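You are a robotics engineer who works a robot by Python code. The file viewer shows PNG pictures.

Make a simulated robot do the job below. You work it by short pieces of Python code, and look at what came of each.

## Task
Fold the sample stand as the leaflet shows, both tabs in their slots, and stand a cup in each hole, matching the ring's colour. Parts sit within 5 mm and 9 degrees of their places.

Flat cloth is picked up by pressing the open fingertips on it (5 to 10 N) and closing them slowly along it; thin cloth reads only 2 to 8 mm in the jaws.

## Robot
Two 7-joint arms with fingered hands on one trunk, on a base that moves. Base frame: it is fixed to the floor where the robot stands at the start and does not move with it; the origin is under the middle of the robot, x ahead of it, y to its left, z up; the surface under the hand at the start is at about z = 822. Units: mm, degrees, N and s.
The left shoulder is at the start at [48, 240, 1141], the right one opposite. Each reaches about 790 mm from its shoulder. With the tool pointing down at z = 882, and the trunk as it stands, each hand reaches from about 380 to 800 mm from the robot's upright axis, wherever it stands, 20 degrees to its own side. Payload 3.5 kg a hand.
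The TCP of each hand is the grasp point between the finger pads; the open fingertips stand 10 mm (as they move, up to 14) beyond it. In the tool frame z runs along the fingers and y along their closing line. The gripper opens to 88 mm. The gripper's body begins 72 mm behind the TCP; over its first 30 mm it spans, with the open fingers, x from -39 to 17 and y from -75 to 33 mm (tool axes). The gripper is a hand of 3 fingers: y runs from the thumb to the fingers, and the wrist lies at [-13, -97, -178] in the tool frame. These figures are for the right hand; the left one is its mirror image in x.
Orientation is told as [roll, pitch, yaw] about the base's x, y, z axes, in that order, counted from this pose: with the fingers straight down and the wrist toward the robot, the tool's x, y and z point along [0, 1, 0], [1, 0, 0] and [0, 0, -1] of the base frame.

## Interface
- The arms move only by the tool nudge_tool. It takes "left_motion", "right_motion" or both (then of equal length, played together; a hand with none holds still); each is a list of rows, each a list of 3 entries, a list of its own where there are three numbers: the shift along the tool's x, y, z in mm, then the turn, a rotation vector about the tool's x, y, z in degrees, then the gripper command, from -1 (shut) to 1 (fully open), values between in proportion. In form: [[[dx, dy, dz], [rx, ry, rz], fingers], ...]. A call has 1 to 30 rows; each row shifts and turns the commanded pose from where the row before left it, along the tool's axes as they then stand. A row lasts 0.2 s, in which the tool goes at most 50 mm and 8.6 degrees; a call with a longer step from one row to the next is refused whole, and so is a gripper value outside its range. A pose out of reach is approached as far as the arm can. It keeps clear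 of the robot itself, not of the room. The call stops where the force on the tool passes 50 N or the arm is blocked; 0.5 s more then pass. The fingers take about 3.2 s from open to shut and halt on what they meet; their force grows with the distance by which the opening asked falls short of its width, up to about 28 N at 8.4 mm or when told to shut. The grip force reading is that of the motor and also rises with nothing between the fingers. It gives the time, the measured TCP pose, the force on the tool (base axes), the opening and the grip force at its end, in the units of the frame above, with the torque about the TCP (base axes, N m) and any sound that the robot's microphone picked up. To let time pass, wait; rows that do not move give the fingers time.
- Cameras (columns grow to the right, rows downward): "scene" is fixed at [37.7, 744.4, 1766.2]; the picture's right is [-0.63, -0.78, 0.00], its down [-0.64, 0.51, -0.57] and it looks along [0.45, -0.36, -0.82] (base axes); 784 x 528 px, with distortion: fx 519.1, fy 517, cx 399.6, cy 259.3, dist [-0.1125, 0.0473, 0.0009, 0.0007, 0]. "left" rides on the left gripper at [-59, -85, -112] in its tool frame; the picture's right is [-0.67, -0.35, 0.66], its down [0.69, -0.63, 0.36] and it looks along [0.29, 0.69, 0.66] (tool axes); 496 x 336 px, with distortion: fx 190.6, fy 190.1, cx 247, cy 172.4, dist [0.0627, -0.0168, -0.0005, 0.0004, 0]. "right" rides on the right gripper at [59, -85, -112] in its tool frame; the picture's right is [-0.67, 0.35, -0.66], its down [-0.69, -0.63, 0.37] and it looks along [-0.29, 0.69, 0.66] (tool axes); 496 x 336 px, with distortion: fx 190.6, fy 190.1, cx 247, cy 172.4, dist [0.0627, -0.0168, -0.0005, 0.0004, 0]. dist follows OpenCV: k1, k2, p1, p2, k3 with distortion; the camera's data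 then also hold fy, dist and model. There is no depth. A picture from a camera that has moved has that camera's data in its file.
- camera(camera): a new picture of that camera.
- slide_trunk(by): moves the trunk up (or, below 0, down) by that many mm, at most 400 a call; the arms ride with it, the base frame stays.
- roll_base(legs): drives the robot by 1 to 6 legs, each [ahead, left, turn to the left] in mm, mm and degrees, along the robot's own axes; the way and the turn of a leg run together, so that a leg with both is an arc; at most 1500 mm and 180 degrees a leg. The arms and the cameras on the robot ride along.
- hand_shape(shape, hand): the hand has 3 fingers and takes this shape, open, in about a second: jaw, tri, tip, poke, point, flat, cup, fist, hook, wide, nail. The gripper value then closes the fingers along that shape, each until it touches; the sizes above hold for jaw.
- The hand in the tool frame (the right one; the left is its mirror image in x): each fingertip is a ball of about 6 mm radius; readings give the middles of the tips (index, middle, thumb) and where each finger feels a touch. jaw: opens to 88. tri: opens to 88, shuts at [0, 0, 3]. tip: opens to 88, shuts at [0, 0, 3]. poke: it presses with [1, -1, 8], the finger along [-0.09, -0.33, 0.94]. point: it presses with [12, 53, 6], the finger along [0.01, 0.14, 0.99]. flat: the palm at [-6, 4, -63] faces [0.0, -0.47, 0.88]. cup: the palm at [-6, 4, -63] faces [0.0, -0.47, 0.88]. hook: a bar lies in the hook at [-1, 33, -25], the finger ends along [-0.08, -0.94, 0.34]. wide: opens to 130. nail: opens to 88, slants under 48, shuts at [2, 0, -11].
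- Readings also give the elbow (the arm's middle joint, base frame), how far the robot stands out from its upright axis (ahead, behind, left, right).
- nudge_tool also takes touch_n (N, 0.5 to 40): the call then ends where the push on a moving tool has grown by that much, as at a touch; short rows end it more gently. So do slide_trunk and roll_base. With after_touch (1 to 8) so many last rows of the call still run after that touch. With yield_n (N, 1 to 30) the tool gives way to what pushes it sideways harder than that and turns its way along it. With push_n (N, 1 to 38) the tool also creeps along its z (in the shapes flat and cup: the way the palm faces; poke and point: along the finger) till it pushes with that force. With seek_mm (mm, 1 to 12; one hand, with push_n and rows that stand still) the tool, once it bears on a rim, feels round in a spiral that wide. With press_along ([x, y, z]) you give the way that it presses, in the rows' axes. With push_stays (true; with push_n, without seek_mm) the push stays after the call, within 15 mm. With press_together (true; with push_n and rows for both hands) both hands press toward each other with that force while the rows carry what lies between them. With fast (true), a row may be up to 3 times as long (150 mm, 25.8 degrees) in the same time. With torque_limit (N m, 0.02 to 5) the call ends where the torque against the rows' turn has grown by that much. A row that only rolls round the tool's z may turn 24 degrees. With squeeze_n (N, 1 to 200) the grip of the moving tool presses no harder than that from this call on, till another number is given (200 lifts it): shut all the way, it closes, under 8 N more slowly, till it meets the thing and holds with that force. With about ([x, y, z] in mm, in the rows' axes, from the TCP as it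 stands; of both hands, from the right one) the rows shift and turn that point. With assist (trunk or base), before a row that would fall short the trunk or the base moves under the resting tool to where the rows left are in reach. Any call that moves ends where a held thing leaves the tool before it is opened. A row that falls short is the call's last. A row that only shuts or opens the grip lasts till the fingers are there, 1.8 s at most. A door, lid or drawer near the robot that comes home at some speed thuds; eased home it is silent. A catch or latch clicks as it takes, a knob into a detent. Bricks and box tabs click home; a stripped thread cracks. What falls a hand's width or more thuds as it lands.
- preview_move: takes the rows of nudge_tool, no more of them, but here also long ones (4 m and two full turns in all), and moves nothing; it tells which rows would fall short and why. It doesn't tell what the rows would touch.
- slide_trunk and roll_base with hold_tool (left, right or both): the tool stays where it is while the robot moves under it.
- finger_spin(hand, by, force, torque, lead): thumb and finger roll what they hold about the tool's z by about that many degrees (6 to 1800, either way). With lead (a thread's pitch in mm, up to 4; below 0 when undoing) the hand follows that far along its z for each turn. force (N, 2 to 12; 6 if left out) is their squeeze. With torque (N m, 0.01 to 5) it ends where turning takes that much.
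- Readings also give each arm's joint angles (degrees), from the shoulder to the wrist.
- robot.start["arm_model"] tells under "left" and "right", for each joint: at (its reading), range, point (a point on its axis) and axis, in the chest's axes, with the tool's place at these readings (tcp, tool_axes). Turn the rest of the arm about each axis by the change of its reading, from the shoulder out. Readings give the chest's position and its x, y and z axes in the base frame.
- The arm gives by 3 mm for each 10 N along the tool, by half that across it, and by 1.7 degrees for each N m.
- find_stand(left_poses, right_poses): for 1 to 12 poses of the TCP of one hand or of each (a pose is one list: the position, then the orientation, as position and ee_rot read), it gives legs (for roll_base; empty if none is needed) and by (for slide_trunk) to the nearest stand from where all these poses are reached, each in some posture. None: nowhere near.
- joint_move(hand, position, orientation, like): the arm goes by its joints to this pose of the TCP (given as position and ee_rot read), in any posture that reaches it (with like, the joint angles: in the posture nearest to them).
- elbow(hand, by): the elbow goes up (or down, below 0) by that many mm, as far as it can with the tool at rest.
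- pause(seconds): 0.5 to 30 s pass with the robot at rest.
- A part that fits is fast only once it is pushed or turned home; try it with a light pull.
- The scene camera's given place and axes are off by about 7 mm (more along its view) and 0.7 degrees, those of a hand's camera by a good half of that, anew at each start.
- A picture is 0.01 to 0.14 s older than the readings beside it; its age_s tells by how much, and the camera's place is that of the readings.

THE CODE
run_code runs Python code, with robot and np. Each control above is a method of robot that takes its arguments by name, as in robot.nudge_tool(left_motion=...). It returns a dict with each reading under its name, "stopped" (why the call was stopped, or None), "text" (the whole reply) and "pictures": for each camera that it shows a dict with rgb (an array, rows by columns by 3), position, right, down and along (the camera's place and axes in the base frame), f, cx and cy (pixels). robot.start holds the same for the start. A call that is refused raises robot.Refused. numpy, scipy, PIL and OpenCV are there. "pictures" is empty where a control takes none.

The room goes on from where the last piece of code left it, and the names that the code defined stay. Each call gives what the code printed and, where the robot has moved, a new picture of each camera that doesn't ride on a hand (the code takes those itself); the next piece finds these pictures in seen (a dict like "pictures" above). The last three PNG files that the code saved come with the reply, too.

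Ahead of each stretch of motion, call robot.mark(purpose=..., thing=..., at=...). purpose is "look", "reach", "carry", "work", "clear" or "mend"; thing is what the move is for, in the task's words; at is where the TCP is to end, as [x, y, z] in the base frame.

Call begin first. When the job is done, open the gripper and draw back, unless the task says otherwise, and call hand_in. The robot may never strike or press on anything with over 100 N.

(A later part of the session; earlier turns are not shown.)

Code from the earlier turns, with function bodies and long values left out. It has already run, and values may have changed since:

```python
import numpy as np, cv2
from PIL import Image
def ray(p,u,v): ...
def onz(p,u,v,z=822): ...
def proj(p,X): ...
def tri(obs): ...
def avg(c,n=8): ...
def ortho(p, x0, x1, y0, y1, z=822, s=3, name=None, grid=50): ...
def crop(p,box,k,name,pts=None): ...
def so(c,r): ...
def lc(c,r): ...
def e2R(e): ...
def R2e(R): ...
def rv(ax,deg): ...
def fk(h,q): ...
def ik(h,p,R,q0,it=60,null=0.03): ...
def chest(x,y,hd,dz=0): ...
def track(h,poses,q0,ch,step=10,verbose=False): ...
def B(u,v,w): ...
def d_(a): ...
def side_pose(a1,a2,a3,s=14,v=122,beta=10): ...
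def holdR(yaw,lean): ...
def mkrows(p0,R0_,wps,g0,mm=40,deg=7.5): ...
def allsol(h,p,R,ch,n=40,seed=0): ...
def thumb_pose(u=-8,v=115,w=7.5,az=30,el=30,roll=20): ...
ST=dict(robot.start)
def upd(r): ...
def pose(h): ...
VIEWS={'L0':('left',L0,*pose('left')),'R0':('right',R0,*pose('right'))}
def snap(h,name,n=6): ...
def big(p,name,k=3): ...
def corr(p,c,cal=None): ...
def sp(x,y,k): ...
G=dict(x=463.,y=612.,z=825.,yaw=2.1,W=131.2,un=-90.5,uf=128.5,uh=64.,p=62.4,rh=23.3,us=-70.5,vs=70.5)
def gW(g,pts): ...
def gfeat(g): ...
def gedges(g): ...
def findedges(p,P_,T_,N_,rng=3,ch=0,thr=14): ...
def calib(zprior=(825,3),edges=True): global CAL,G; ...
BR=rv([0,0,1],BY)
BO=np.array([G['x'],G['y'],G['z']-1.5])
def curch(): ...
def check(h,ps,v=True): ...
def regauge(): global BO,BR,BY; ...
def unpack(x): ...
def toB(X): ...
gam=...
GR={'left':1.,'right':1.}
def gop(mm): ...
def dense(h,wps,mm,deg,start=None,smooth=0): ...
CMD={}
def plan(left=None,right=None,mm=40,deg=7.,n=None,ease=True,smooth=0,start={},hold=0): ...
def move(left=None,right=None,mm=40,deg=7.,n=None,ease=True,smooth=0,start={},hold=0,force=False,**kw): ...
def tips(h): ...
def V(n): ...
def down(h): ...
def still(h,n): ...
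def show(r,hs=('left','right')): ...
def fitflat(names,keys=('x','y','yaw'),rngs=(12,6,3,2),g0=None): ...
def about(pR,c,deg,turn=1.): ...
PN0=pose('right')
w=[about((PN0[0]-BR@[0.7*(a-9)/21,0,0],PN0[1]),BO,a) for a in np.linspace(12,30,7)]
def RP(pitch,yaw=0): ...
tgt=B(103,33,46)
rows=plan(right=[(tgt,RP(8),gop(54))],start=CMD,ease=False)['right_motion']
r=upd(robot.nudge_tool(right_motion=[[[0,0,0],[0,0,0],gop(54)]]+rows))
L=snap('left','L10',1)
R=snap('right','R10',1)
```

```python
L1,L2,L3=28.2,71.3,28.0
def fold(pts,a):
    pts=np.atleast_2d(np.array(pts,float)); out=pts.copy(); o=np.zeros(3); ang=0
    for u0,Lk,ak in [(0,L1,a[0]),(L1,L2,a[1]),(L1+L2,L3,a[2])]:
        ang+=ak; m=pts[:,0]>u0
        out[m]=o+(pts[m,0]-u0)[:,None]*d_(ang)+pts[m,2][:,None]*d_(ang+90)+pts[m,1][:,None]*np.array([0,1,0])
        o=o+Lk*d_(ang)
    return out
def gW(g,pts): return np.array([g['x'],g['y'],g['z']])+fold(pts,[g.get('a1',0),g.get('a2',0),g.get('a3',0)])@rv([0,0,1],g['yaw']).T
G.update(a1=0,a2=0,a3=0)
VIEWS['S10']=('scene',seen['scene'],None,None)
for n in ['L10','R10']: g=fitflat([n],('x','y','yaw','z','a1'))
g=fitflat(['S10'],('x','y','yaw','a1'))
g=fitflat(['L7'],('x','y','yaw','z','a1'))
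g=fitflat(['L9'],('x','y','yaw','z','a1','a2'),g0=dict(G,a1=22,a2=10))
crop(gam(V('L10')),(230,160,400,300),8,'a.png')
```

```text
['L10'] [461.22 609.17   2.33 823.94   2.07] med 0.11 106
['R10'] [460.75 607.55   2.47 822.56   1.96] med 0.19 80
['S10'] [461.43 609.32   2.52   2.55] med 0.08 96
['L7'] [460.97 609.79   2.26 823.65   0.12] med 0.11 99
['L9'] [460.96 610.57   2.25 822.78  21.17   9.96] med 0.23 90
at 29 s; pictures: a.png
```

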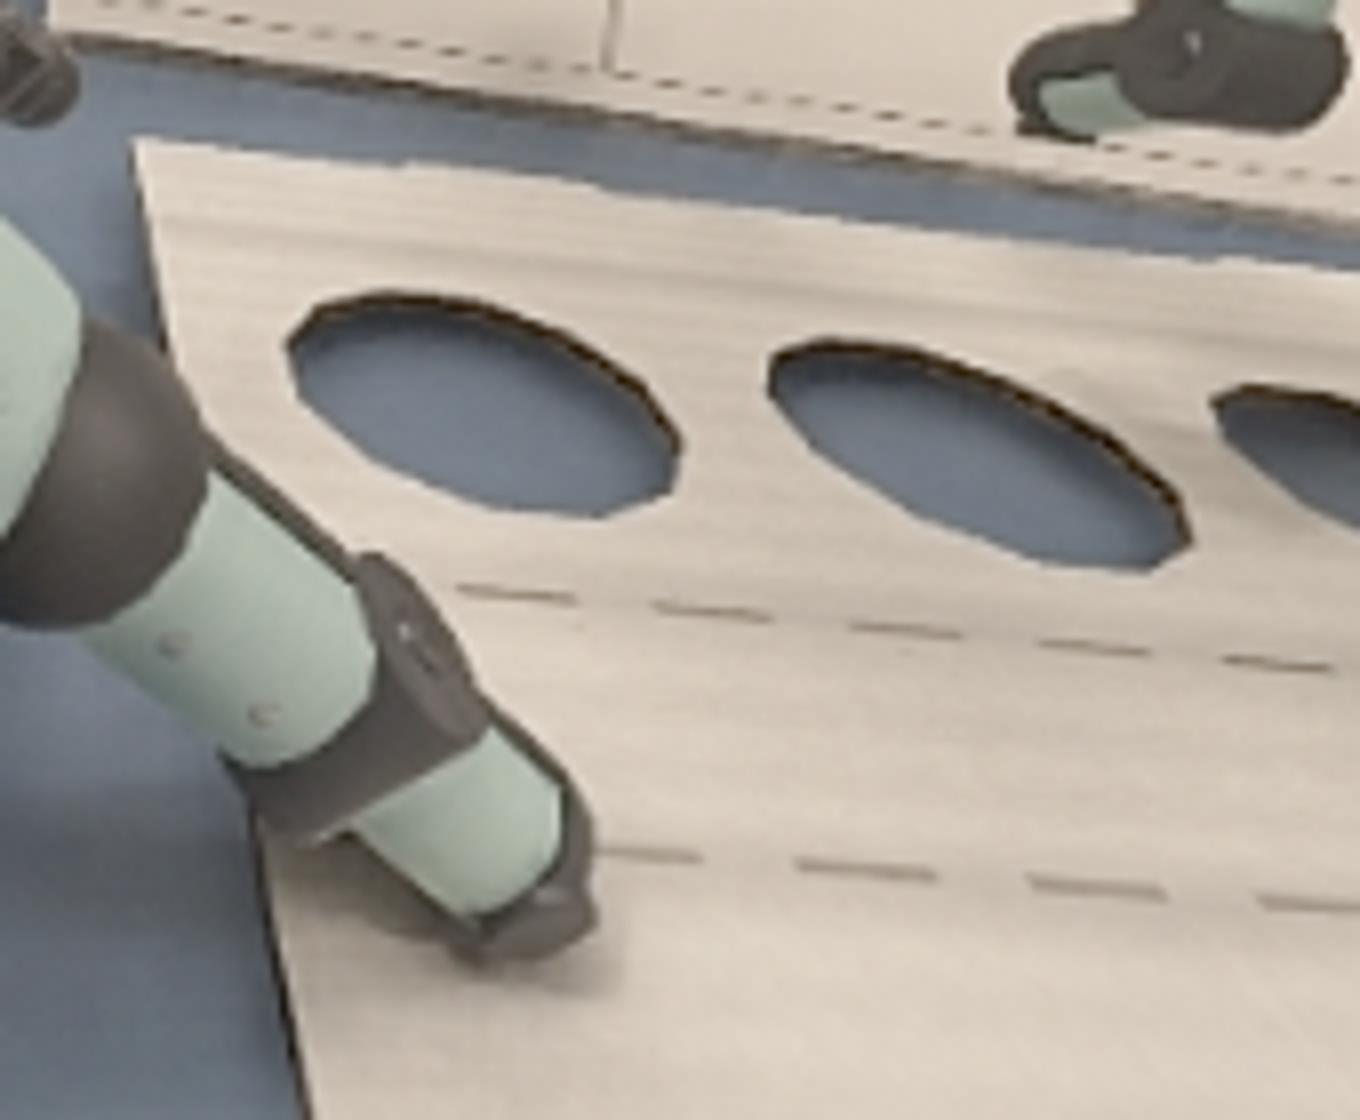

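```python
G.update(x=461.0,y=608.8,yaw=2.45); regauge()
IT=np.array(ST['right_fingertips'][0])
def ipose(u,v,w,pitch=0,yaw=0):
    R_=RP(pitch,yaw); return B(u,v,w)-R_@IT,R_
robot.mark(purpose='mend',thing='sample stand (far edge, after it sprang back)',at=ipose(132,32,6.5)[0].tolist())
r=move(right=[ipose(138,32,20),ipose(138,32,8)],mm=15); show(r,['right']); print(toB(tips('right')))
snap('right','R11',1); g=fitflat(['R11'],('x','y','yaw','z','a1'),g0=dict(G,a1=2))
print('ball rel. card top',(tips('right')[0]-[g['x'],g['y'],g['z']])@rv([0,0,1],g['yaw']))
_,_,t,R_=VIEWS['R5']; g5=fitflat(['R5'],('x','y','yaw','z')); print('before, on table',(t+R_@[0.4,30.9,-11.1]-[g5['x'],g5['y'],g5['z']])@rv([0,0,1],g5['yaw']))
crop(gam(V('R11')),(180,130,310,300),6,'b.png'); crop(gam(snap('left','L11',1)),(280,150,400,240),9,'a.png')
```

```text
{'x': 461.0, 'y': 608.8, 'z': 822.25, 'yaw': 2.45, 'W': 130.03, 'uf': 127.48, 'uh': 64.19, 'p': 62.01, 'rh': 23.36, 'us': -70.7, 'vs': 70.02, 'un': -91.0, 'a1': 0.0, 'a2': 0.0, 'a3': 0.0}
t 30.1 stopped: None
R posit=[565.5, 646.4, 820.9] ee_ro=[-0.4, 0.2, 2.1] force=[0.2, -0.6, 0.6] ft_to=[0.0, -0.05, 0.03] width=54.3 gripp=0.0 finge=[[0.2, 32.7, -7.0], [-7.7, -2.9, -39.3], [-0.1, -33.3, -8.1]] joint=[100.9, -1.3, -108.3, 49.7, -127.6, 61.5, -108.4]
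   left_still pressing with : 12
   left_touch : [None, None, [-4.2, -56.5, 1.9]]
   right_touch : [[3.2, 32.3, -0.8], None, None]
[[138.74  33.15   7.03]
 [103.2   25.69  39.51]
 [ 72.74  33.26   8.36]]
['R11'] [461.17 608.97   2.55 822.62   1.78] med 0.2 73
ball rel. card top [138.62  32.74   5.16]
['R5'] [459.54 607.49   2.23 821.27] med 0.19 73
before, on table [130.66  34.43   6.7 ]
at 30 s; pictures: scene, b.png, a.png
```

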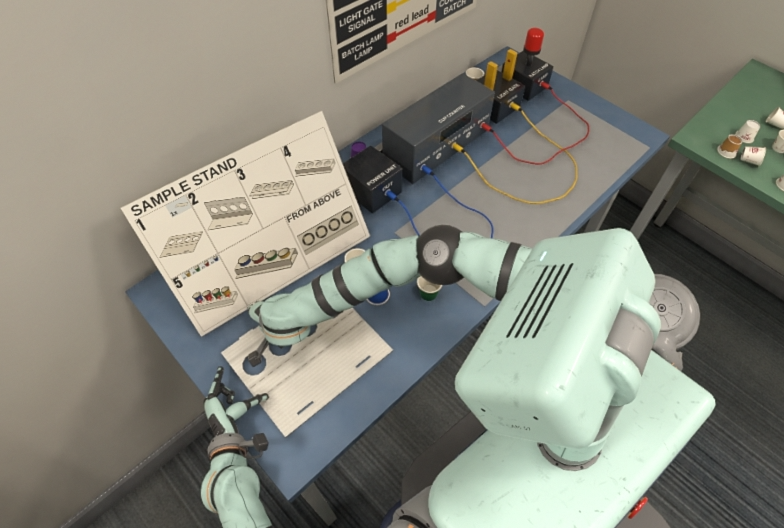

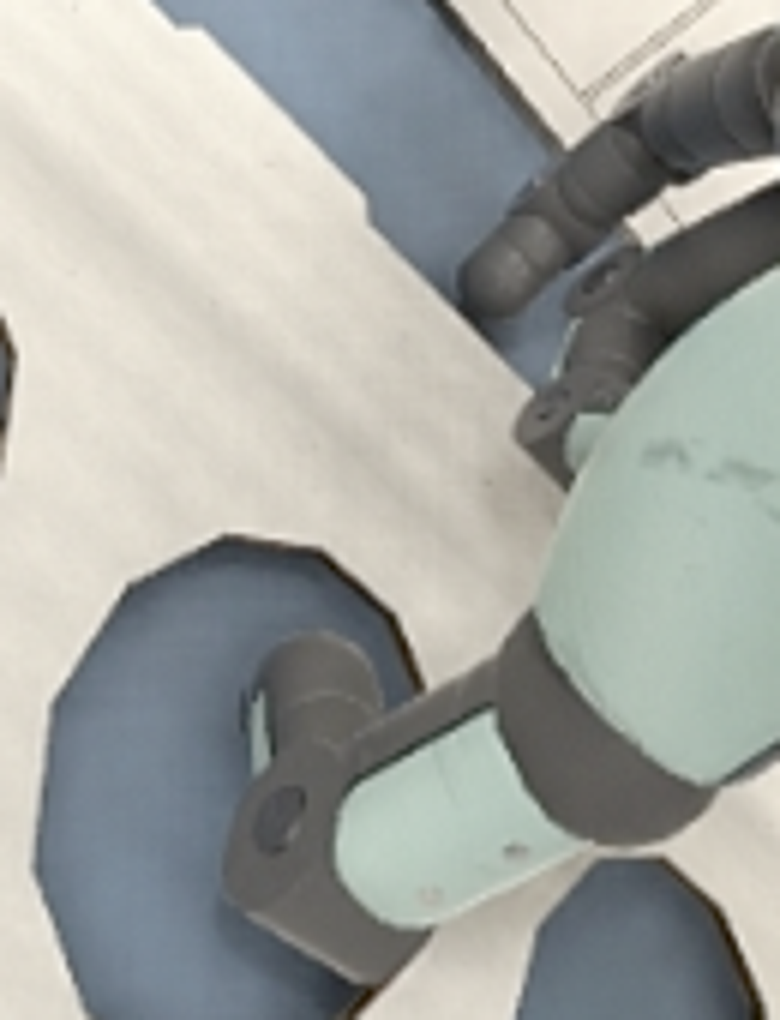

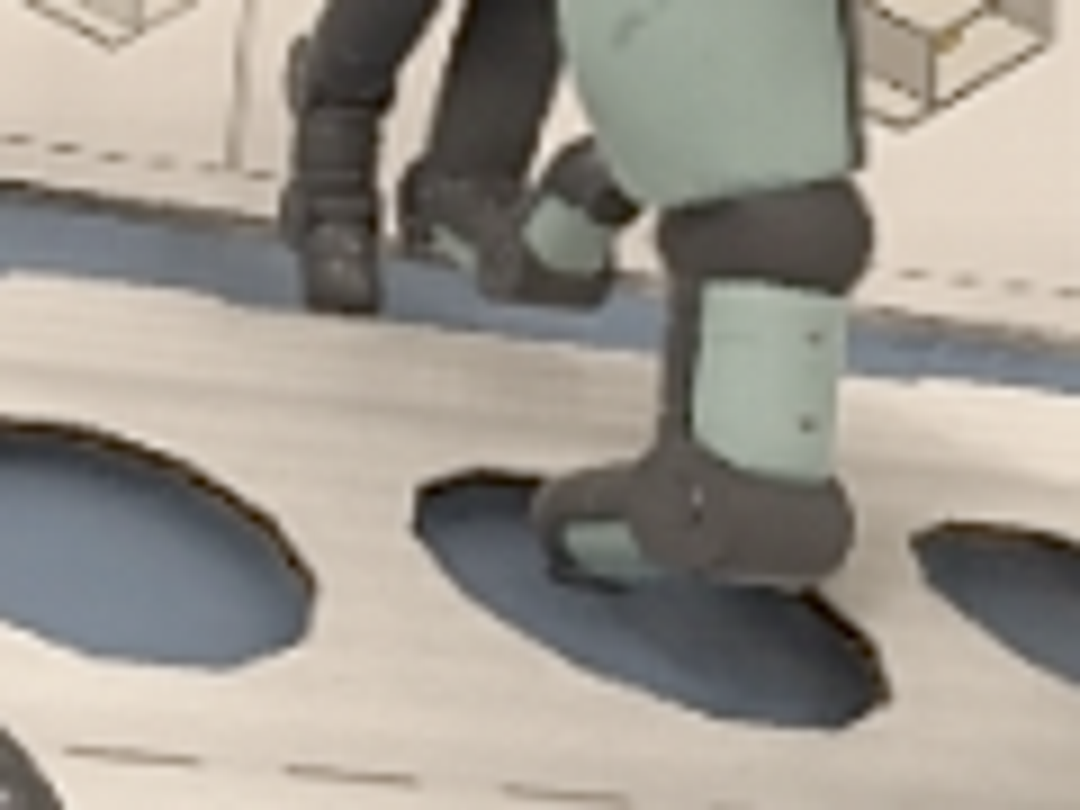

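```python
def epose(phi,r,pitch=0): return ipose(r*np.cos(np.radians(phi))+5.2,32,r*np.sin(np.radians(phi))+2.8,pitch)
robot.mark(purpose='work',thing='sample stand (first fold)',at=epose(15,125)[0].tolist())
r=move(right=[ipose(130.3,32,8.1)],mm=3,start=CMD); show(r,['right']); print(toB(tips('right')))
if r.get('right_touch') and r['right_touch'][0] is not None:
    r=move(right=[epose(5,125.1),epose(10,125),epose(15,124.8)],mm=7,start=CMD); show(r); print(toB(tips('right')))
L=snap('left','L12',1); R=snap('right','R12',1)
crop(gam(L),(230,100,496,336),5,'a.png'); crop(gam(R),(180,130,310,300),6,'b.png')
```

```text
t 31.2 stopped: None
R posit=[557.2, 644.9, 821.4] ee_ro=[-0.4, 0.1, 2.1] force=[0.2, -0.6, -1.5] ft_to=[-0.01, 0.0, -0.03] width=54.6 gripp=0.0 finge=[[0.0, 34.3, -7.3], [-7.7, -2.9, -39.3], [-0.1, -33.3, -8.1]] joint=[101.9, -0.3, -108.8, 53.5, -128.8, 62.3, -105.6]
   left_still pressing with : 12
   left_touch : [None, None, [-3.3, -56.8, 3.4]]
   right_touch : [[0.3, 28.7, -7.5], None, None]
[[131.97  31.8    7.89]
 [ 94.78  24.55  40.  ]
 [ 64.37  32.11   8.81]]
t 32.6 stopped: None
L posit=[495.1, 746.4, 838.0] ee_ro=[-60.9, -17.0, 22.4] force=[1.2, 1.6, 11.9] ft_to=[-0.28, 0.56, -0.05] width=85.7 gripp=0.1 finge=[[0.3, 47.9, 1.7], [7.7, -3.9, -40.0], [-9.7, -51.7, 0.7]] joint=[1.2, 25.7, -0.3, 107.3, 70.9, -28.5, 27.4]
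R posit=[552.2, 646.6, 848.2] ee_ro=[-0.3, 0.3, 2.1] force=[1.7, -0.2, 0.4] ft_to=[0.01, 0.04, 0.0] width=54.1 gripp=0.1 finge=[[0.0, 32.8, -7.0], [-7.7, -2.9, -39.3], [-0.1, -33.3, -8.1]] joint=[105.7, 2.2, -107.9, 58.4, -127.8, 64.4, -105.3]
   left_still pressing with : 12
   left_touch : [None, None, [-3.6, -57.2, 3.2]]
   right_touch : [[-0.2, 28.7, -6.8], None, None]
[[125.57  33.7   34.28]
 [ 89.99  26.39  66.8 ]
 [ 59.48  34.01  35.72]]
at 33 s; pictures: scene, a.png, b.png
```

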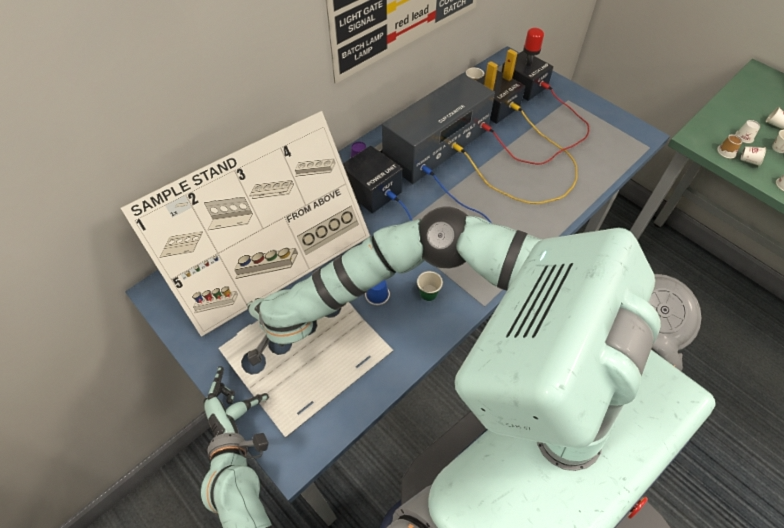

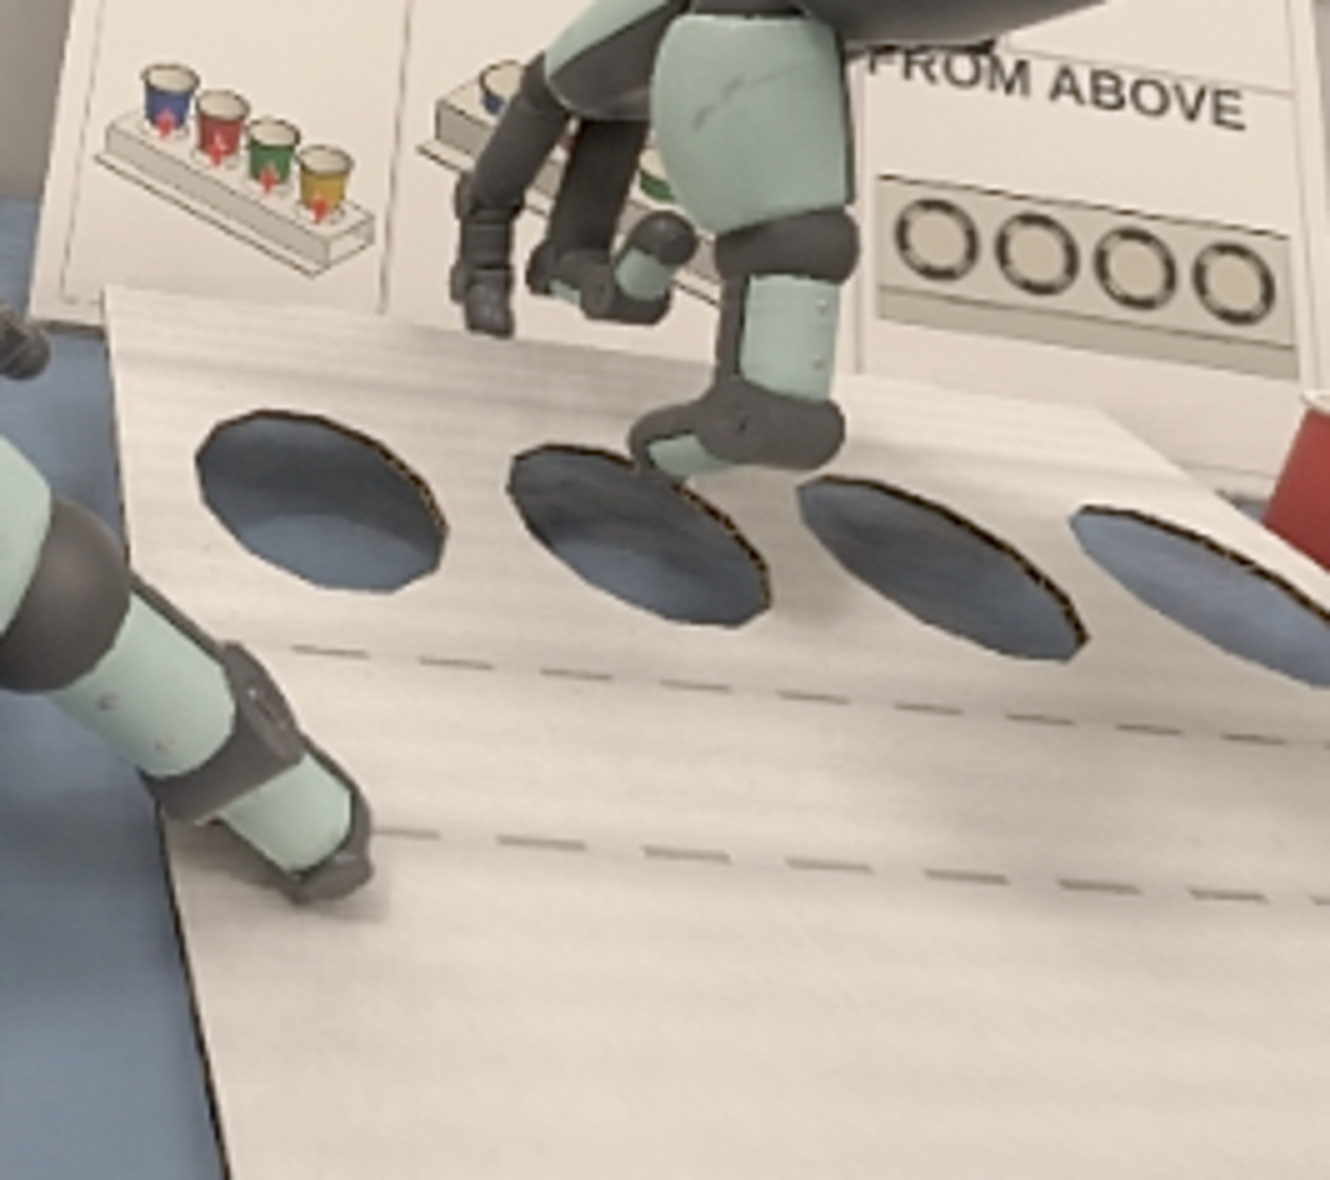

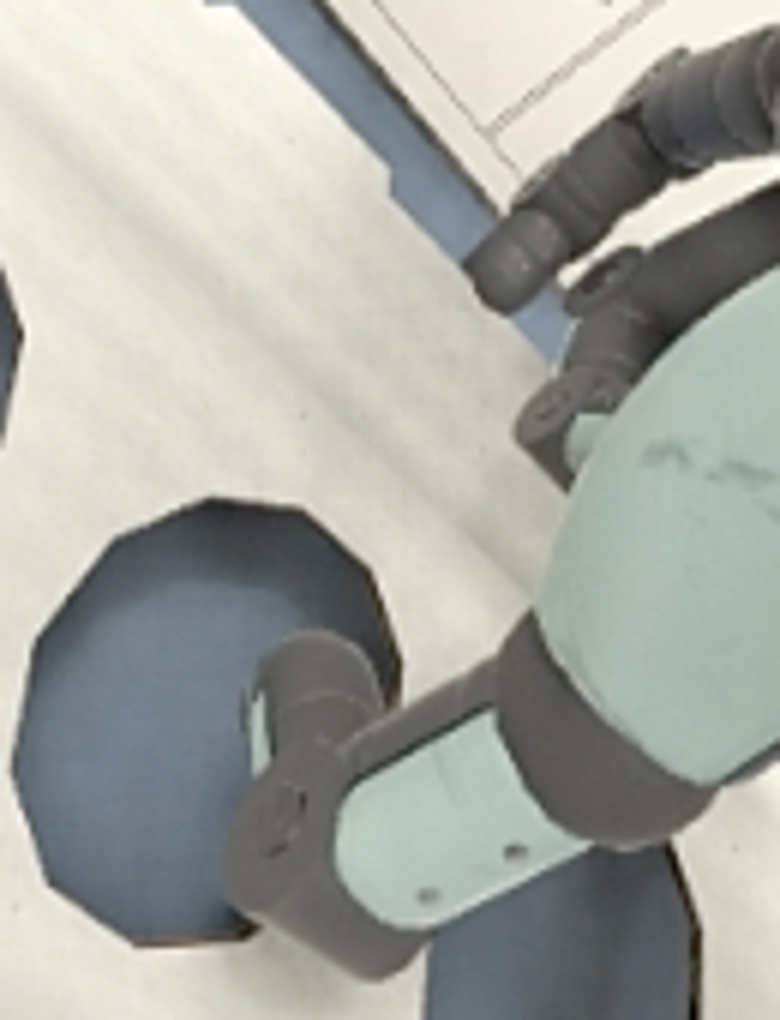

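```python
w=[epose(a,np.interp(a,[15,30,45,60,75,88],[124.8,123.6,121.5,118.5,115,112.5])) for a in np.linspace(20,88,14)]
robot.mark(purpose='work',thing='sample stand (first fold)',at=w[-1][0].tolist())
r=move(right=w,mm=11,start=CMD,hold=2); show(r); print(toB(tips('left'))[2],toB(tips('right')))
L=snap('left','L13',1); R=snap('right','R13',1)
big(gam(L),'a.png'); big(R,'b.png',2)
```

```text
t 36.2 stopped: None
L posit=[495.4, 746.5, 837.7] ee_ro=[-61.0, -16.9, 22.4] force=[1.0, 1.3, 11.5] ft_to=[-0.27, 0.54, -0.07] width=85.8 gripp=0.0 finge=[[0.3, 47.9, 1.7], [7.7, -3.9, -40.0], [-9.7, -51.7, 0.7]] joint=[1.3, 25.7, -0.4, 107.1, 70.9, -28.5, 27.4]
R posit=[435.2, 641.6, 929.5] ee_ro=[-0.3, 0.3, 2.1] force=[0.3, -0.5, -0.7] ft_to=[0.02, -0.02, -0.02] width=54.8 gripp=0.1 finge=[[-0.3, 31.7, -6.3], [-7.7, -2.9, -39.3], [-0.1, -33.3, -8.1]] joint=[121.8, 11.6, -103.5, 93.4, -131.0, 78.7, -88.5]
   left_mean force : [0.95, 1.41, 11.89]
   left_still pressing with : 12
   left_touch : [None, None, [-4.0, -57.9, 3.2]]
   right_mean force : [-0.05, 0.19, 0.13]
[ -6.66 113.42   9.71] [[  7.36  33.41 114.88]
 [-27.11  26.4  148.1 ]
 [-57.63  34.02 117.02]]
at 36 s; pictures: scene, a.png, b.png
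```

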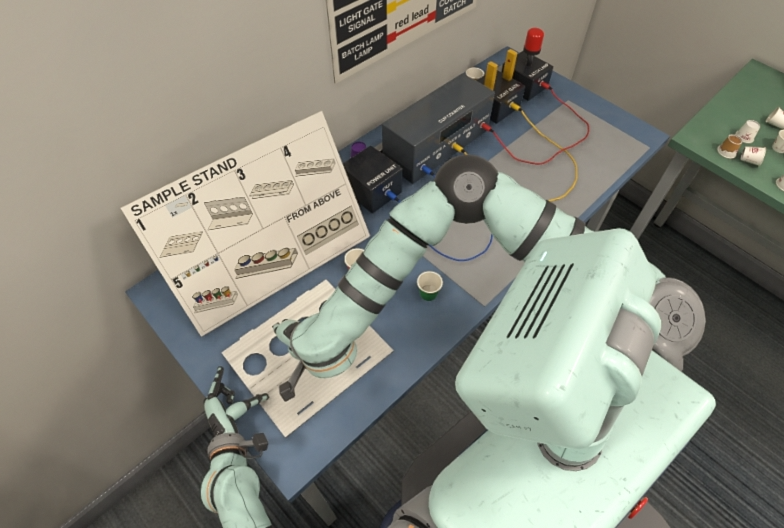

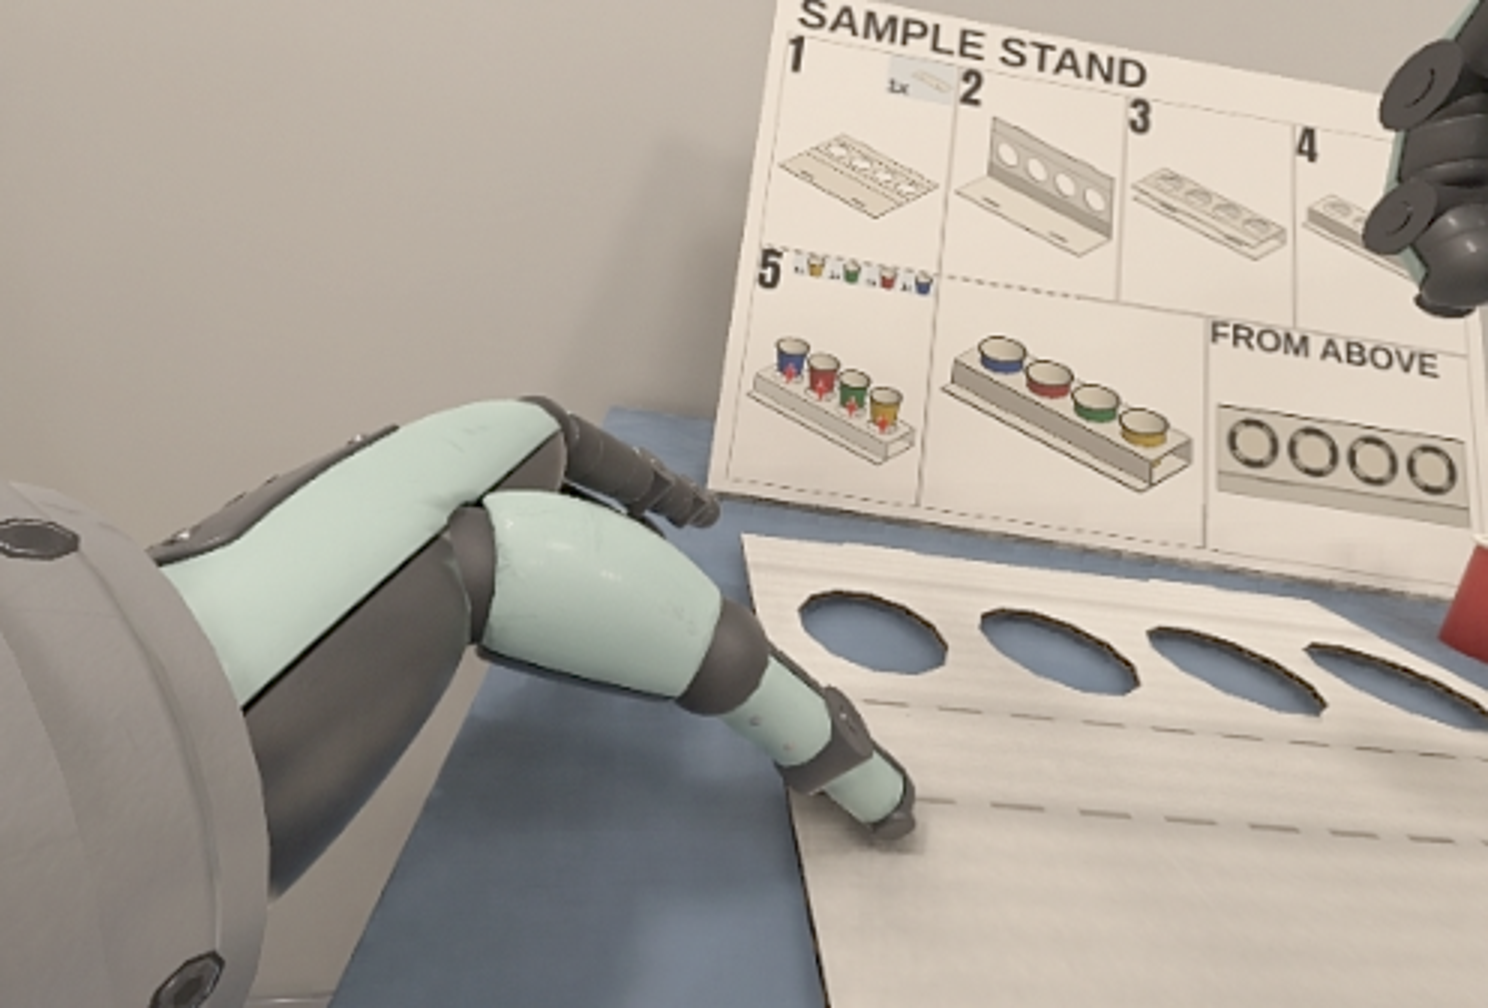

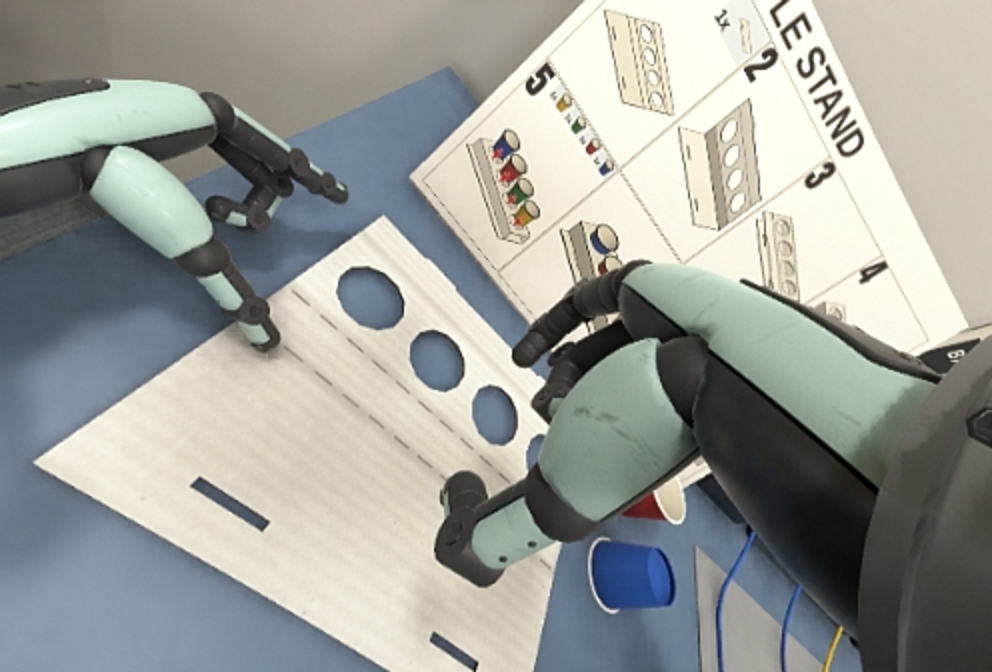

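```python
def overlay(n,g,name,k=3,gm=.8):
    p=V(n); a=np.array(Image.fromarray(gam(p,gm)['rgb']).resize((p['rgb'].shape[1]*k,p['rgb'].shape[0]*k),Image.BICUBIC))
    P_=gedges(g)[0]; P_=P_[(P_-p['position'])@p['along']>20]
    for u,v in proj(p,P_):
        if abs(u)<2000 and abs(v)<2000: cv2.circle(a,(int((u+.5)*k),int((v+.5)*k)),2,(255,0,255),-1)
    Image.fromarray(a).save(name)
for n in ['L12','R12']: g=fitflat([n],('x','y','yaw','z','a1','a2','a3'),g0=dict(G,a1=5,a2=11,a3=4,z=823))
g=fitflat(['L13'],('x','y','yaw','z','a1','a2','a3'),g0=dict(G,a1=2,z=823.5))
g=fitflat(['R13'],('x','y','yaw','z','a1','a2','a3'),g0=dict(G,a1=2,z=823),rngs=(4,2))
g=fitflat(['L10'],('x','y','yaw','z','a1','a2','a3'),g0=dict(G,a1=2,z=823.5))
print(r['text'][-400:])
```

```text
['L12'] [460.96 608.9    2.36 822.91  12.29   3.42   0.67] med 0.17 94
['R12'] [459.99 608.97   2.33 819.54  15.87  -0.18   0.53] med 0.18 82
['L13'] [460.85 608.55   2.22 822.24   5.23  -3.97   0.7 ] med 0.18 106
['R13'] [459.67 609.05   2.24 820.86   3.93  -2.99   1.02] med 0.09 117
['L10'] [461.42 608.87   2.45 822.74   4.68  -2.85   0.75] med 0.11 106
.5, 93.4, -131.0, 78.7, -88.5]
right_elbow: [338.3, 376.8, 1254.9]
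right joints allow a turn about the tool's z of: [20.0, -60.0]
trunk travel left (down, up): [-222.0, 233.0]
robot x, y, heading: [-6.8, 509.1, 0.2]
stands out: [556.0, 264.0, 436.0, 306.0]
chest position: [7.4, 509.1, 1144.6]
chest axes: [[0.9895, 0.0037, -0.1446], [-0.0039, 1.0, -0.0012], [0.1446, 0.0018, 0.9895]]
stops so far: 1
at 36 s; pictures: none, as the robot has not moved
```

```python
G.update(x=460.6,y=608.8,yaw=2.3); regauge()
pn=B(107.3,31.5,-3.0)
robot.mark(purpose='mend',thing='sample stand (far strip, after the edge slipped)',at=pn.tolist())
r=move(right=[(B(104,31.5,32),RP(0),gop(48)),(B(107.3,31.5,12),RP(0)),(pn,RP(0))],mm=25); show(r,['right']); print(toB(tips('right')))
GR['right']=-1.
r=upd(robot.nudge_tool(right_motion=still('right',3),squeeze_n=5)); show(r,['right']); print(toB(tips('right')))
snap('right','R14',1); g=fitflat(['R14'],('x','y','yaw','z','a1'),g0=dict(G,a1=4.7,a2=-3,z=821))
crop(gam(V('R14')),(180,130,310,300),6,'b.png'); crop(gam(snap('left','L14',1)),(280,150,400,240),9,'a.png')
```

```text
{'x': 460.6, 'y': 608.8, 'z': 822.25, 'yaw': 2.3, 'W': 130.03, 'uf': 127.48, 'uh': 64.19, 'p': 62.01, 'rh': 23.36, 'us': -70.7, 'vs': 70.02, 'un': -91.0, 'a1': 0.0, 'a2': 0.0, 'a3': 0.0}
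t 38.5 stopped: None
R posit=[566.4, 644.1, 815.6] ee_ro=[0.2, -0.1, 2.5] force=[-0.2, -0.9, -0.8] ft_to=[-0.03, -0.02, 0.0] width=48.2 gripp=0.0 finge=[[0.7, 29.9, -10.9], [-8.0, -2.8, -39.6], [0.2, -30.8, -10.5]] joint=[100.6, -1.3, -109.0, 49.4, -127.2, 59.9, -107.7]
   left_still pressing with : 12
   left_touch : [None, None, [-4.1, -57.9, 3.3]]
[[137.01  31.79   5.8 ]
 [104.29  22.88  34.41]
 [ 76.31  31.08   5.29]]
t 40.2 stopped: None
R posit=[565.9, 644.4, 816.0] ee_ro=[0.2, -0.1, 2.5] force=[-2.2, -0.4, 0.1] ft_to=[0.0, -0.07, 0.01] width=32.9 gripp=5.4 finge=[[0.9, 21.6, -10.2], [-8.1, -2.9, -46.2], [0.3, -25.4, -11.0]] joint=[100.7, -1.2, -109.0, 49.5, -127.3, 59.9, -107.6]
   left_mean force : [1.04, 1.21, 11.4]
   left_still pressing with : 12
   left_touch : [None, None, [-4.3, -58.0, 3.7]]
   right_mean force : [-0.53, 0.02, 0.14]
   right_touch : [[-2.0, 19.3, -4.7], None, [-2.3, -21.1, -4.9]]
[[128.22  32.29   5.49]
 [103.69  23.07  41.41]
 [ 81.22  31.52   6.2 ]]
['R14'] [459.67 608.29   2.36 821.73   2.51] med 0.26 71
at 40 s; pictures: scene, b.png, a.png
```

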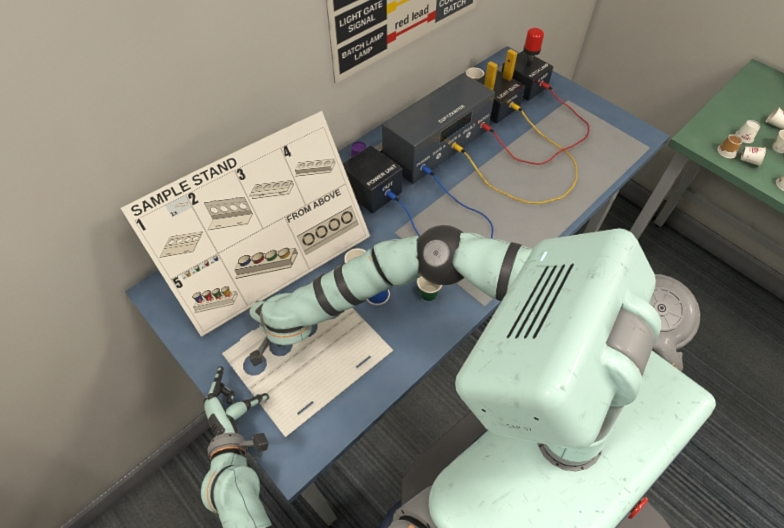

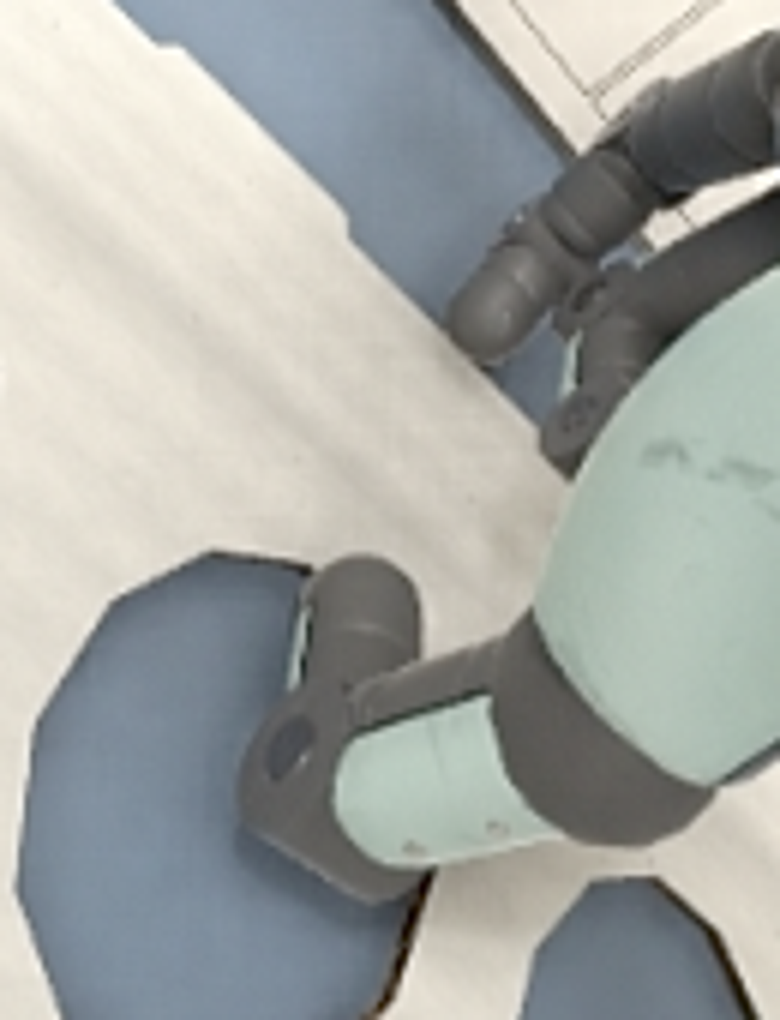

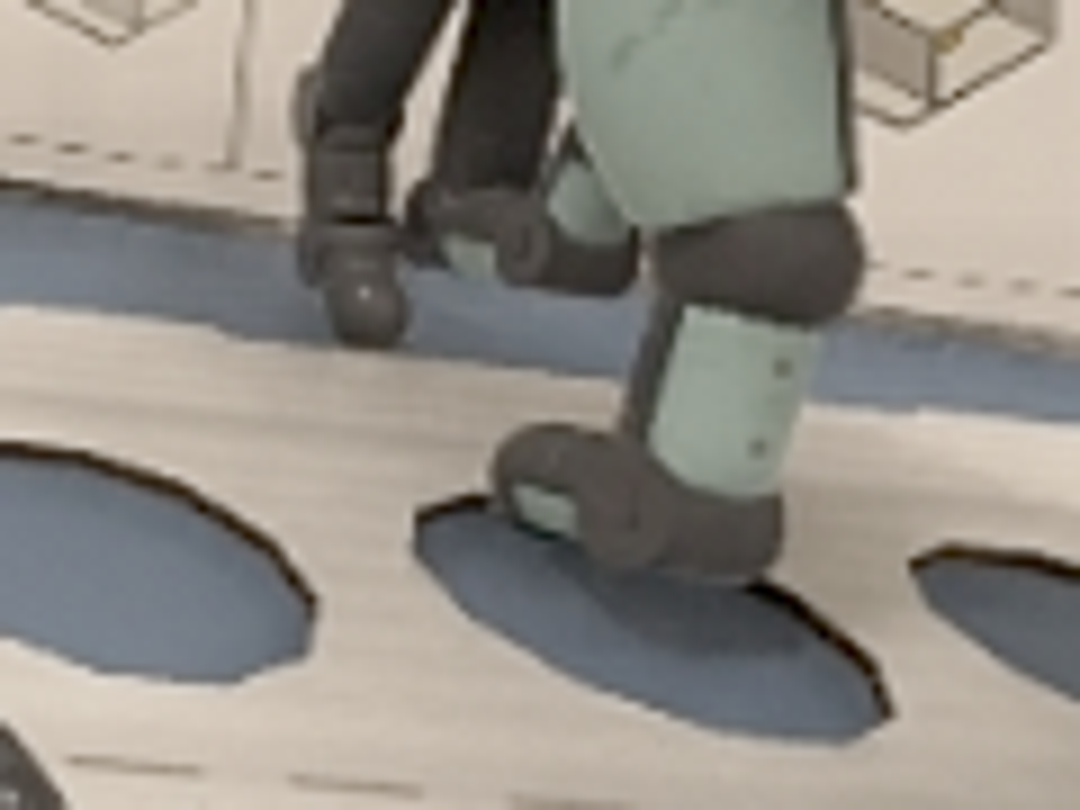

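```python
PN0=pose('right')
def arcw(amax,roll,n=12):
    return [(lambda pR,f:(pR[0],pR[1]@rv([0,1,0],roll*f)))(about((PN0[0]-BR@[0.8*a/amax,0,0],PN0[1]),BO,a),a/amax) for a in np.linspace(amax/n,amax,n)]
for amax in (33,42):
  for roll in (-20,-10,0,10,20):
    o=track('right',arcw(amax,roll),ST['right_joint angles'],curch())[-1]
    print(amax,roll,o[0].round(0),round(o[1],1),toB(arcw(amax,roll)[-1][0]+arcw(amax,roll)[-1][1]@[59,-85,-112]).round(0),robot.preview_move(**plan(right=arcw(amax,roll),mm=8))['text'].split('\n')[0][:110])
```

```text
33 -20 [ 114.  -18. -131.   54. -145.   89.  -91.] 0.0 [-27. 125.  78.] right hand would fall short: row 7, 8, 9 (row 7: the arm would meet the robot's body; short by 4.0 mm and 2.0 
33 -10 [ 118.  -13. -131.   66. -149.   82.  -74.] 0.0 [-35. 108.  91.] right hand would fall short: row 8, 9 (row 8: the arm would meet the robot's body; short by 4.0 mm and 2.0 deg
33 0 [ 119.   -9. -132.   74. -156.   76.  -59.] 0.0 [-41.  90. 101.] right hand would fall short: row 9 (row 9: the arm would meet the robot's body; short by 3.0 mm and 2.0 degree
33 10 [ 122.   -8. -138.   80. -161.   69.  -38.] 4.2 [-46.  69. 108.] right hand would fall short: row 8, 9 (row 8: the arm would meet the robot's body; short by 6.0 mm and 3.0 deg
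33 20 [ 126.  -12. -144.   84. -161.   64.  -13.] 14.1 [-48.  48. 112.] right hand would fall short: row 7, 8, 9 (row 7: the arm would meet the robot's body; short by 6.0 mm and 4.0 
42 -20 [ 116.  -20. -134.   58. -151.   97.  -86.] 9.4 [-39. 125.  73.] right hand would fall short: row 8, 9, 10, 11 (row 8: the arm would meet the robot's body; short by 8.0 mm and
42 -10 [ 121.  -17. -135.   69. -153.   90.  -68.] 0.0 [-49. 108.  84.] right hand would fall short: row 8, 9, 10, 11 (row 8: the arm would meet the robot's body; short by 4.0 mm and
42 0 [ 123.  -14. -137.   77. -160.   85.  -53.] 0.0 [-57.  90.  93.] right hand would fall short: row 9, 10, 11 (row 9: the arm would meet the robot's body; short by 7.0 mm and 4.
42 10 [ 127.  -16. -144.   82. -161.   78.  -32.] 7.8 [-62.  69. 100.] right hand would fall short: row 8, 9, 10, 11 (row 8: the arm would meet the robot's body; short by 6.0 mm and
42 20 [ 130.  -19. -144.   86. -161.   75.  -12.] 35.9 [-65.  48. 103.] right hand would fall short: row 7, 8, 9, 10, 11 (row 7: the arm would meet the robot's body; short by 3.0 mm
at 40 s; pictures: scene
```

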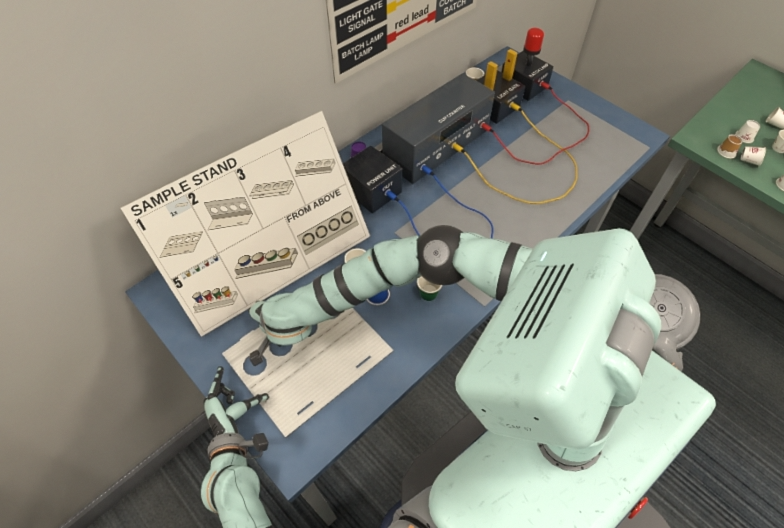

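```python
def arc2(amax):
    w=[]
    for a in np.linspace(amax/10,amax,10):
        f=np.clip((a-6)/(amax-10),0,1)
        w.append(about((PN0[0]-BR@[1.3*f,0,0],PN0[1]),B(10+18*f,0,1),a))
    return w
for am in (31,30,29,28,27,26):
    if 'every row' in robot.preview_move(**plan(right=arc2(am),mm=6))['text']: break
print(am); w=arc2(am)
robot.mark(purpose='work',thing='sample stand (raise the far edge)',at=w[-1][0].tolist())
r=move(right=w,mm=6,hold=2); show(r,['right']); print(toB(tips('right')))
L=snap('left','L15',1)
g=fitflat(['L15'],('x','y','yaw','z','a1','a2','a3'),g0=dict(G,a1=4,a2=24,a3=3,z=823)); overlay('L15',g,'a.png')
```

```text
31
t 42.5 stopped: None
R posit=[558.7, 644.0, 859.0] ee_ro=[0.0, -29.8, 2.4] force=[2.1, -2.2, 0.8] ft_to=[0.03, 0.08, 0.03] width=32.8 gripp=5.1 finge=[[1.2, 22.6, -8.5], [-8.1, -1.9, -48.0], [0.7, -24.0, -11.8]] joint=[110.4, -3.0, -122.5, 71.6, -164.3, 79.0, -70.0]
   left_mean force : [0.77, 1.57, 11.18]
   left_still pressing with : 12
   left_touch : [None, None, [-5.4, -57.8, 2.6]]
   right_mean force : [2.84, -1.91, 1.06]
   right_touch : [[-1.5, 19.6, -3.9], None, [-2.1, -19.3, -5.4]]
[[114.82  32.46  56.85]
 [ 73.94  23.09  78.96]
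 [ 72.74  31.89  36.56]]
['L15'] [460.06 608.42   2.14 823.09  14.88   9.34   5.03] med 0.18 89
at 43 s; pictures: scene, a.png
```

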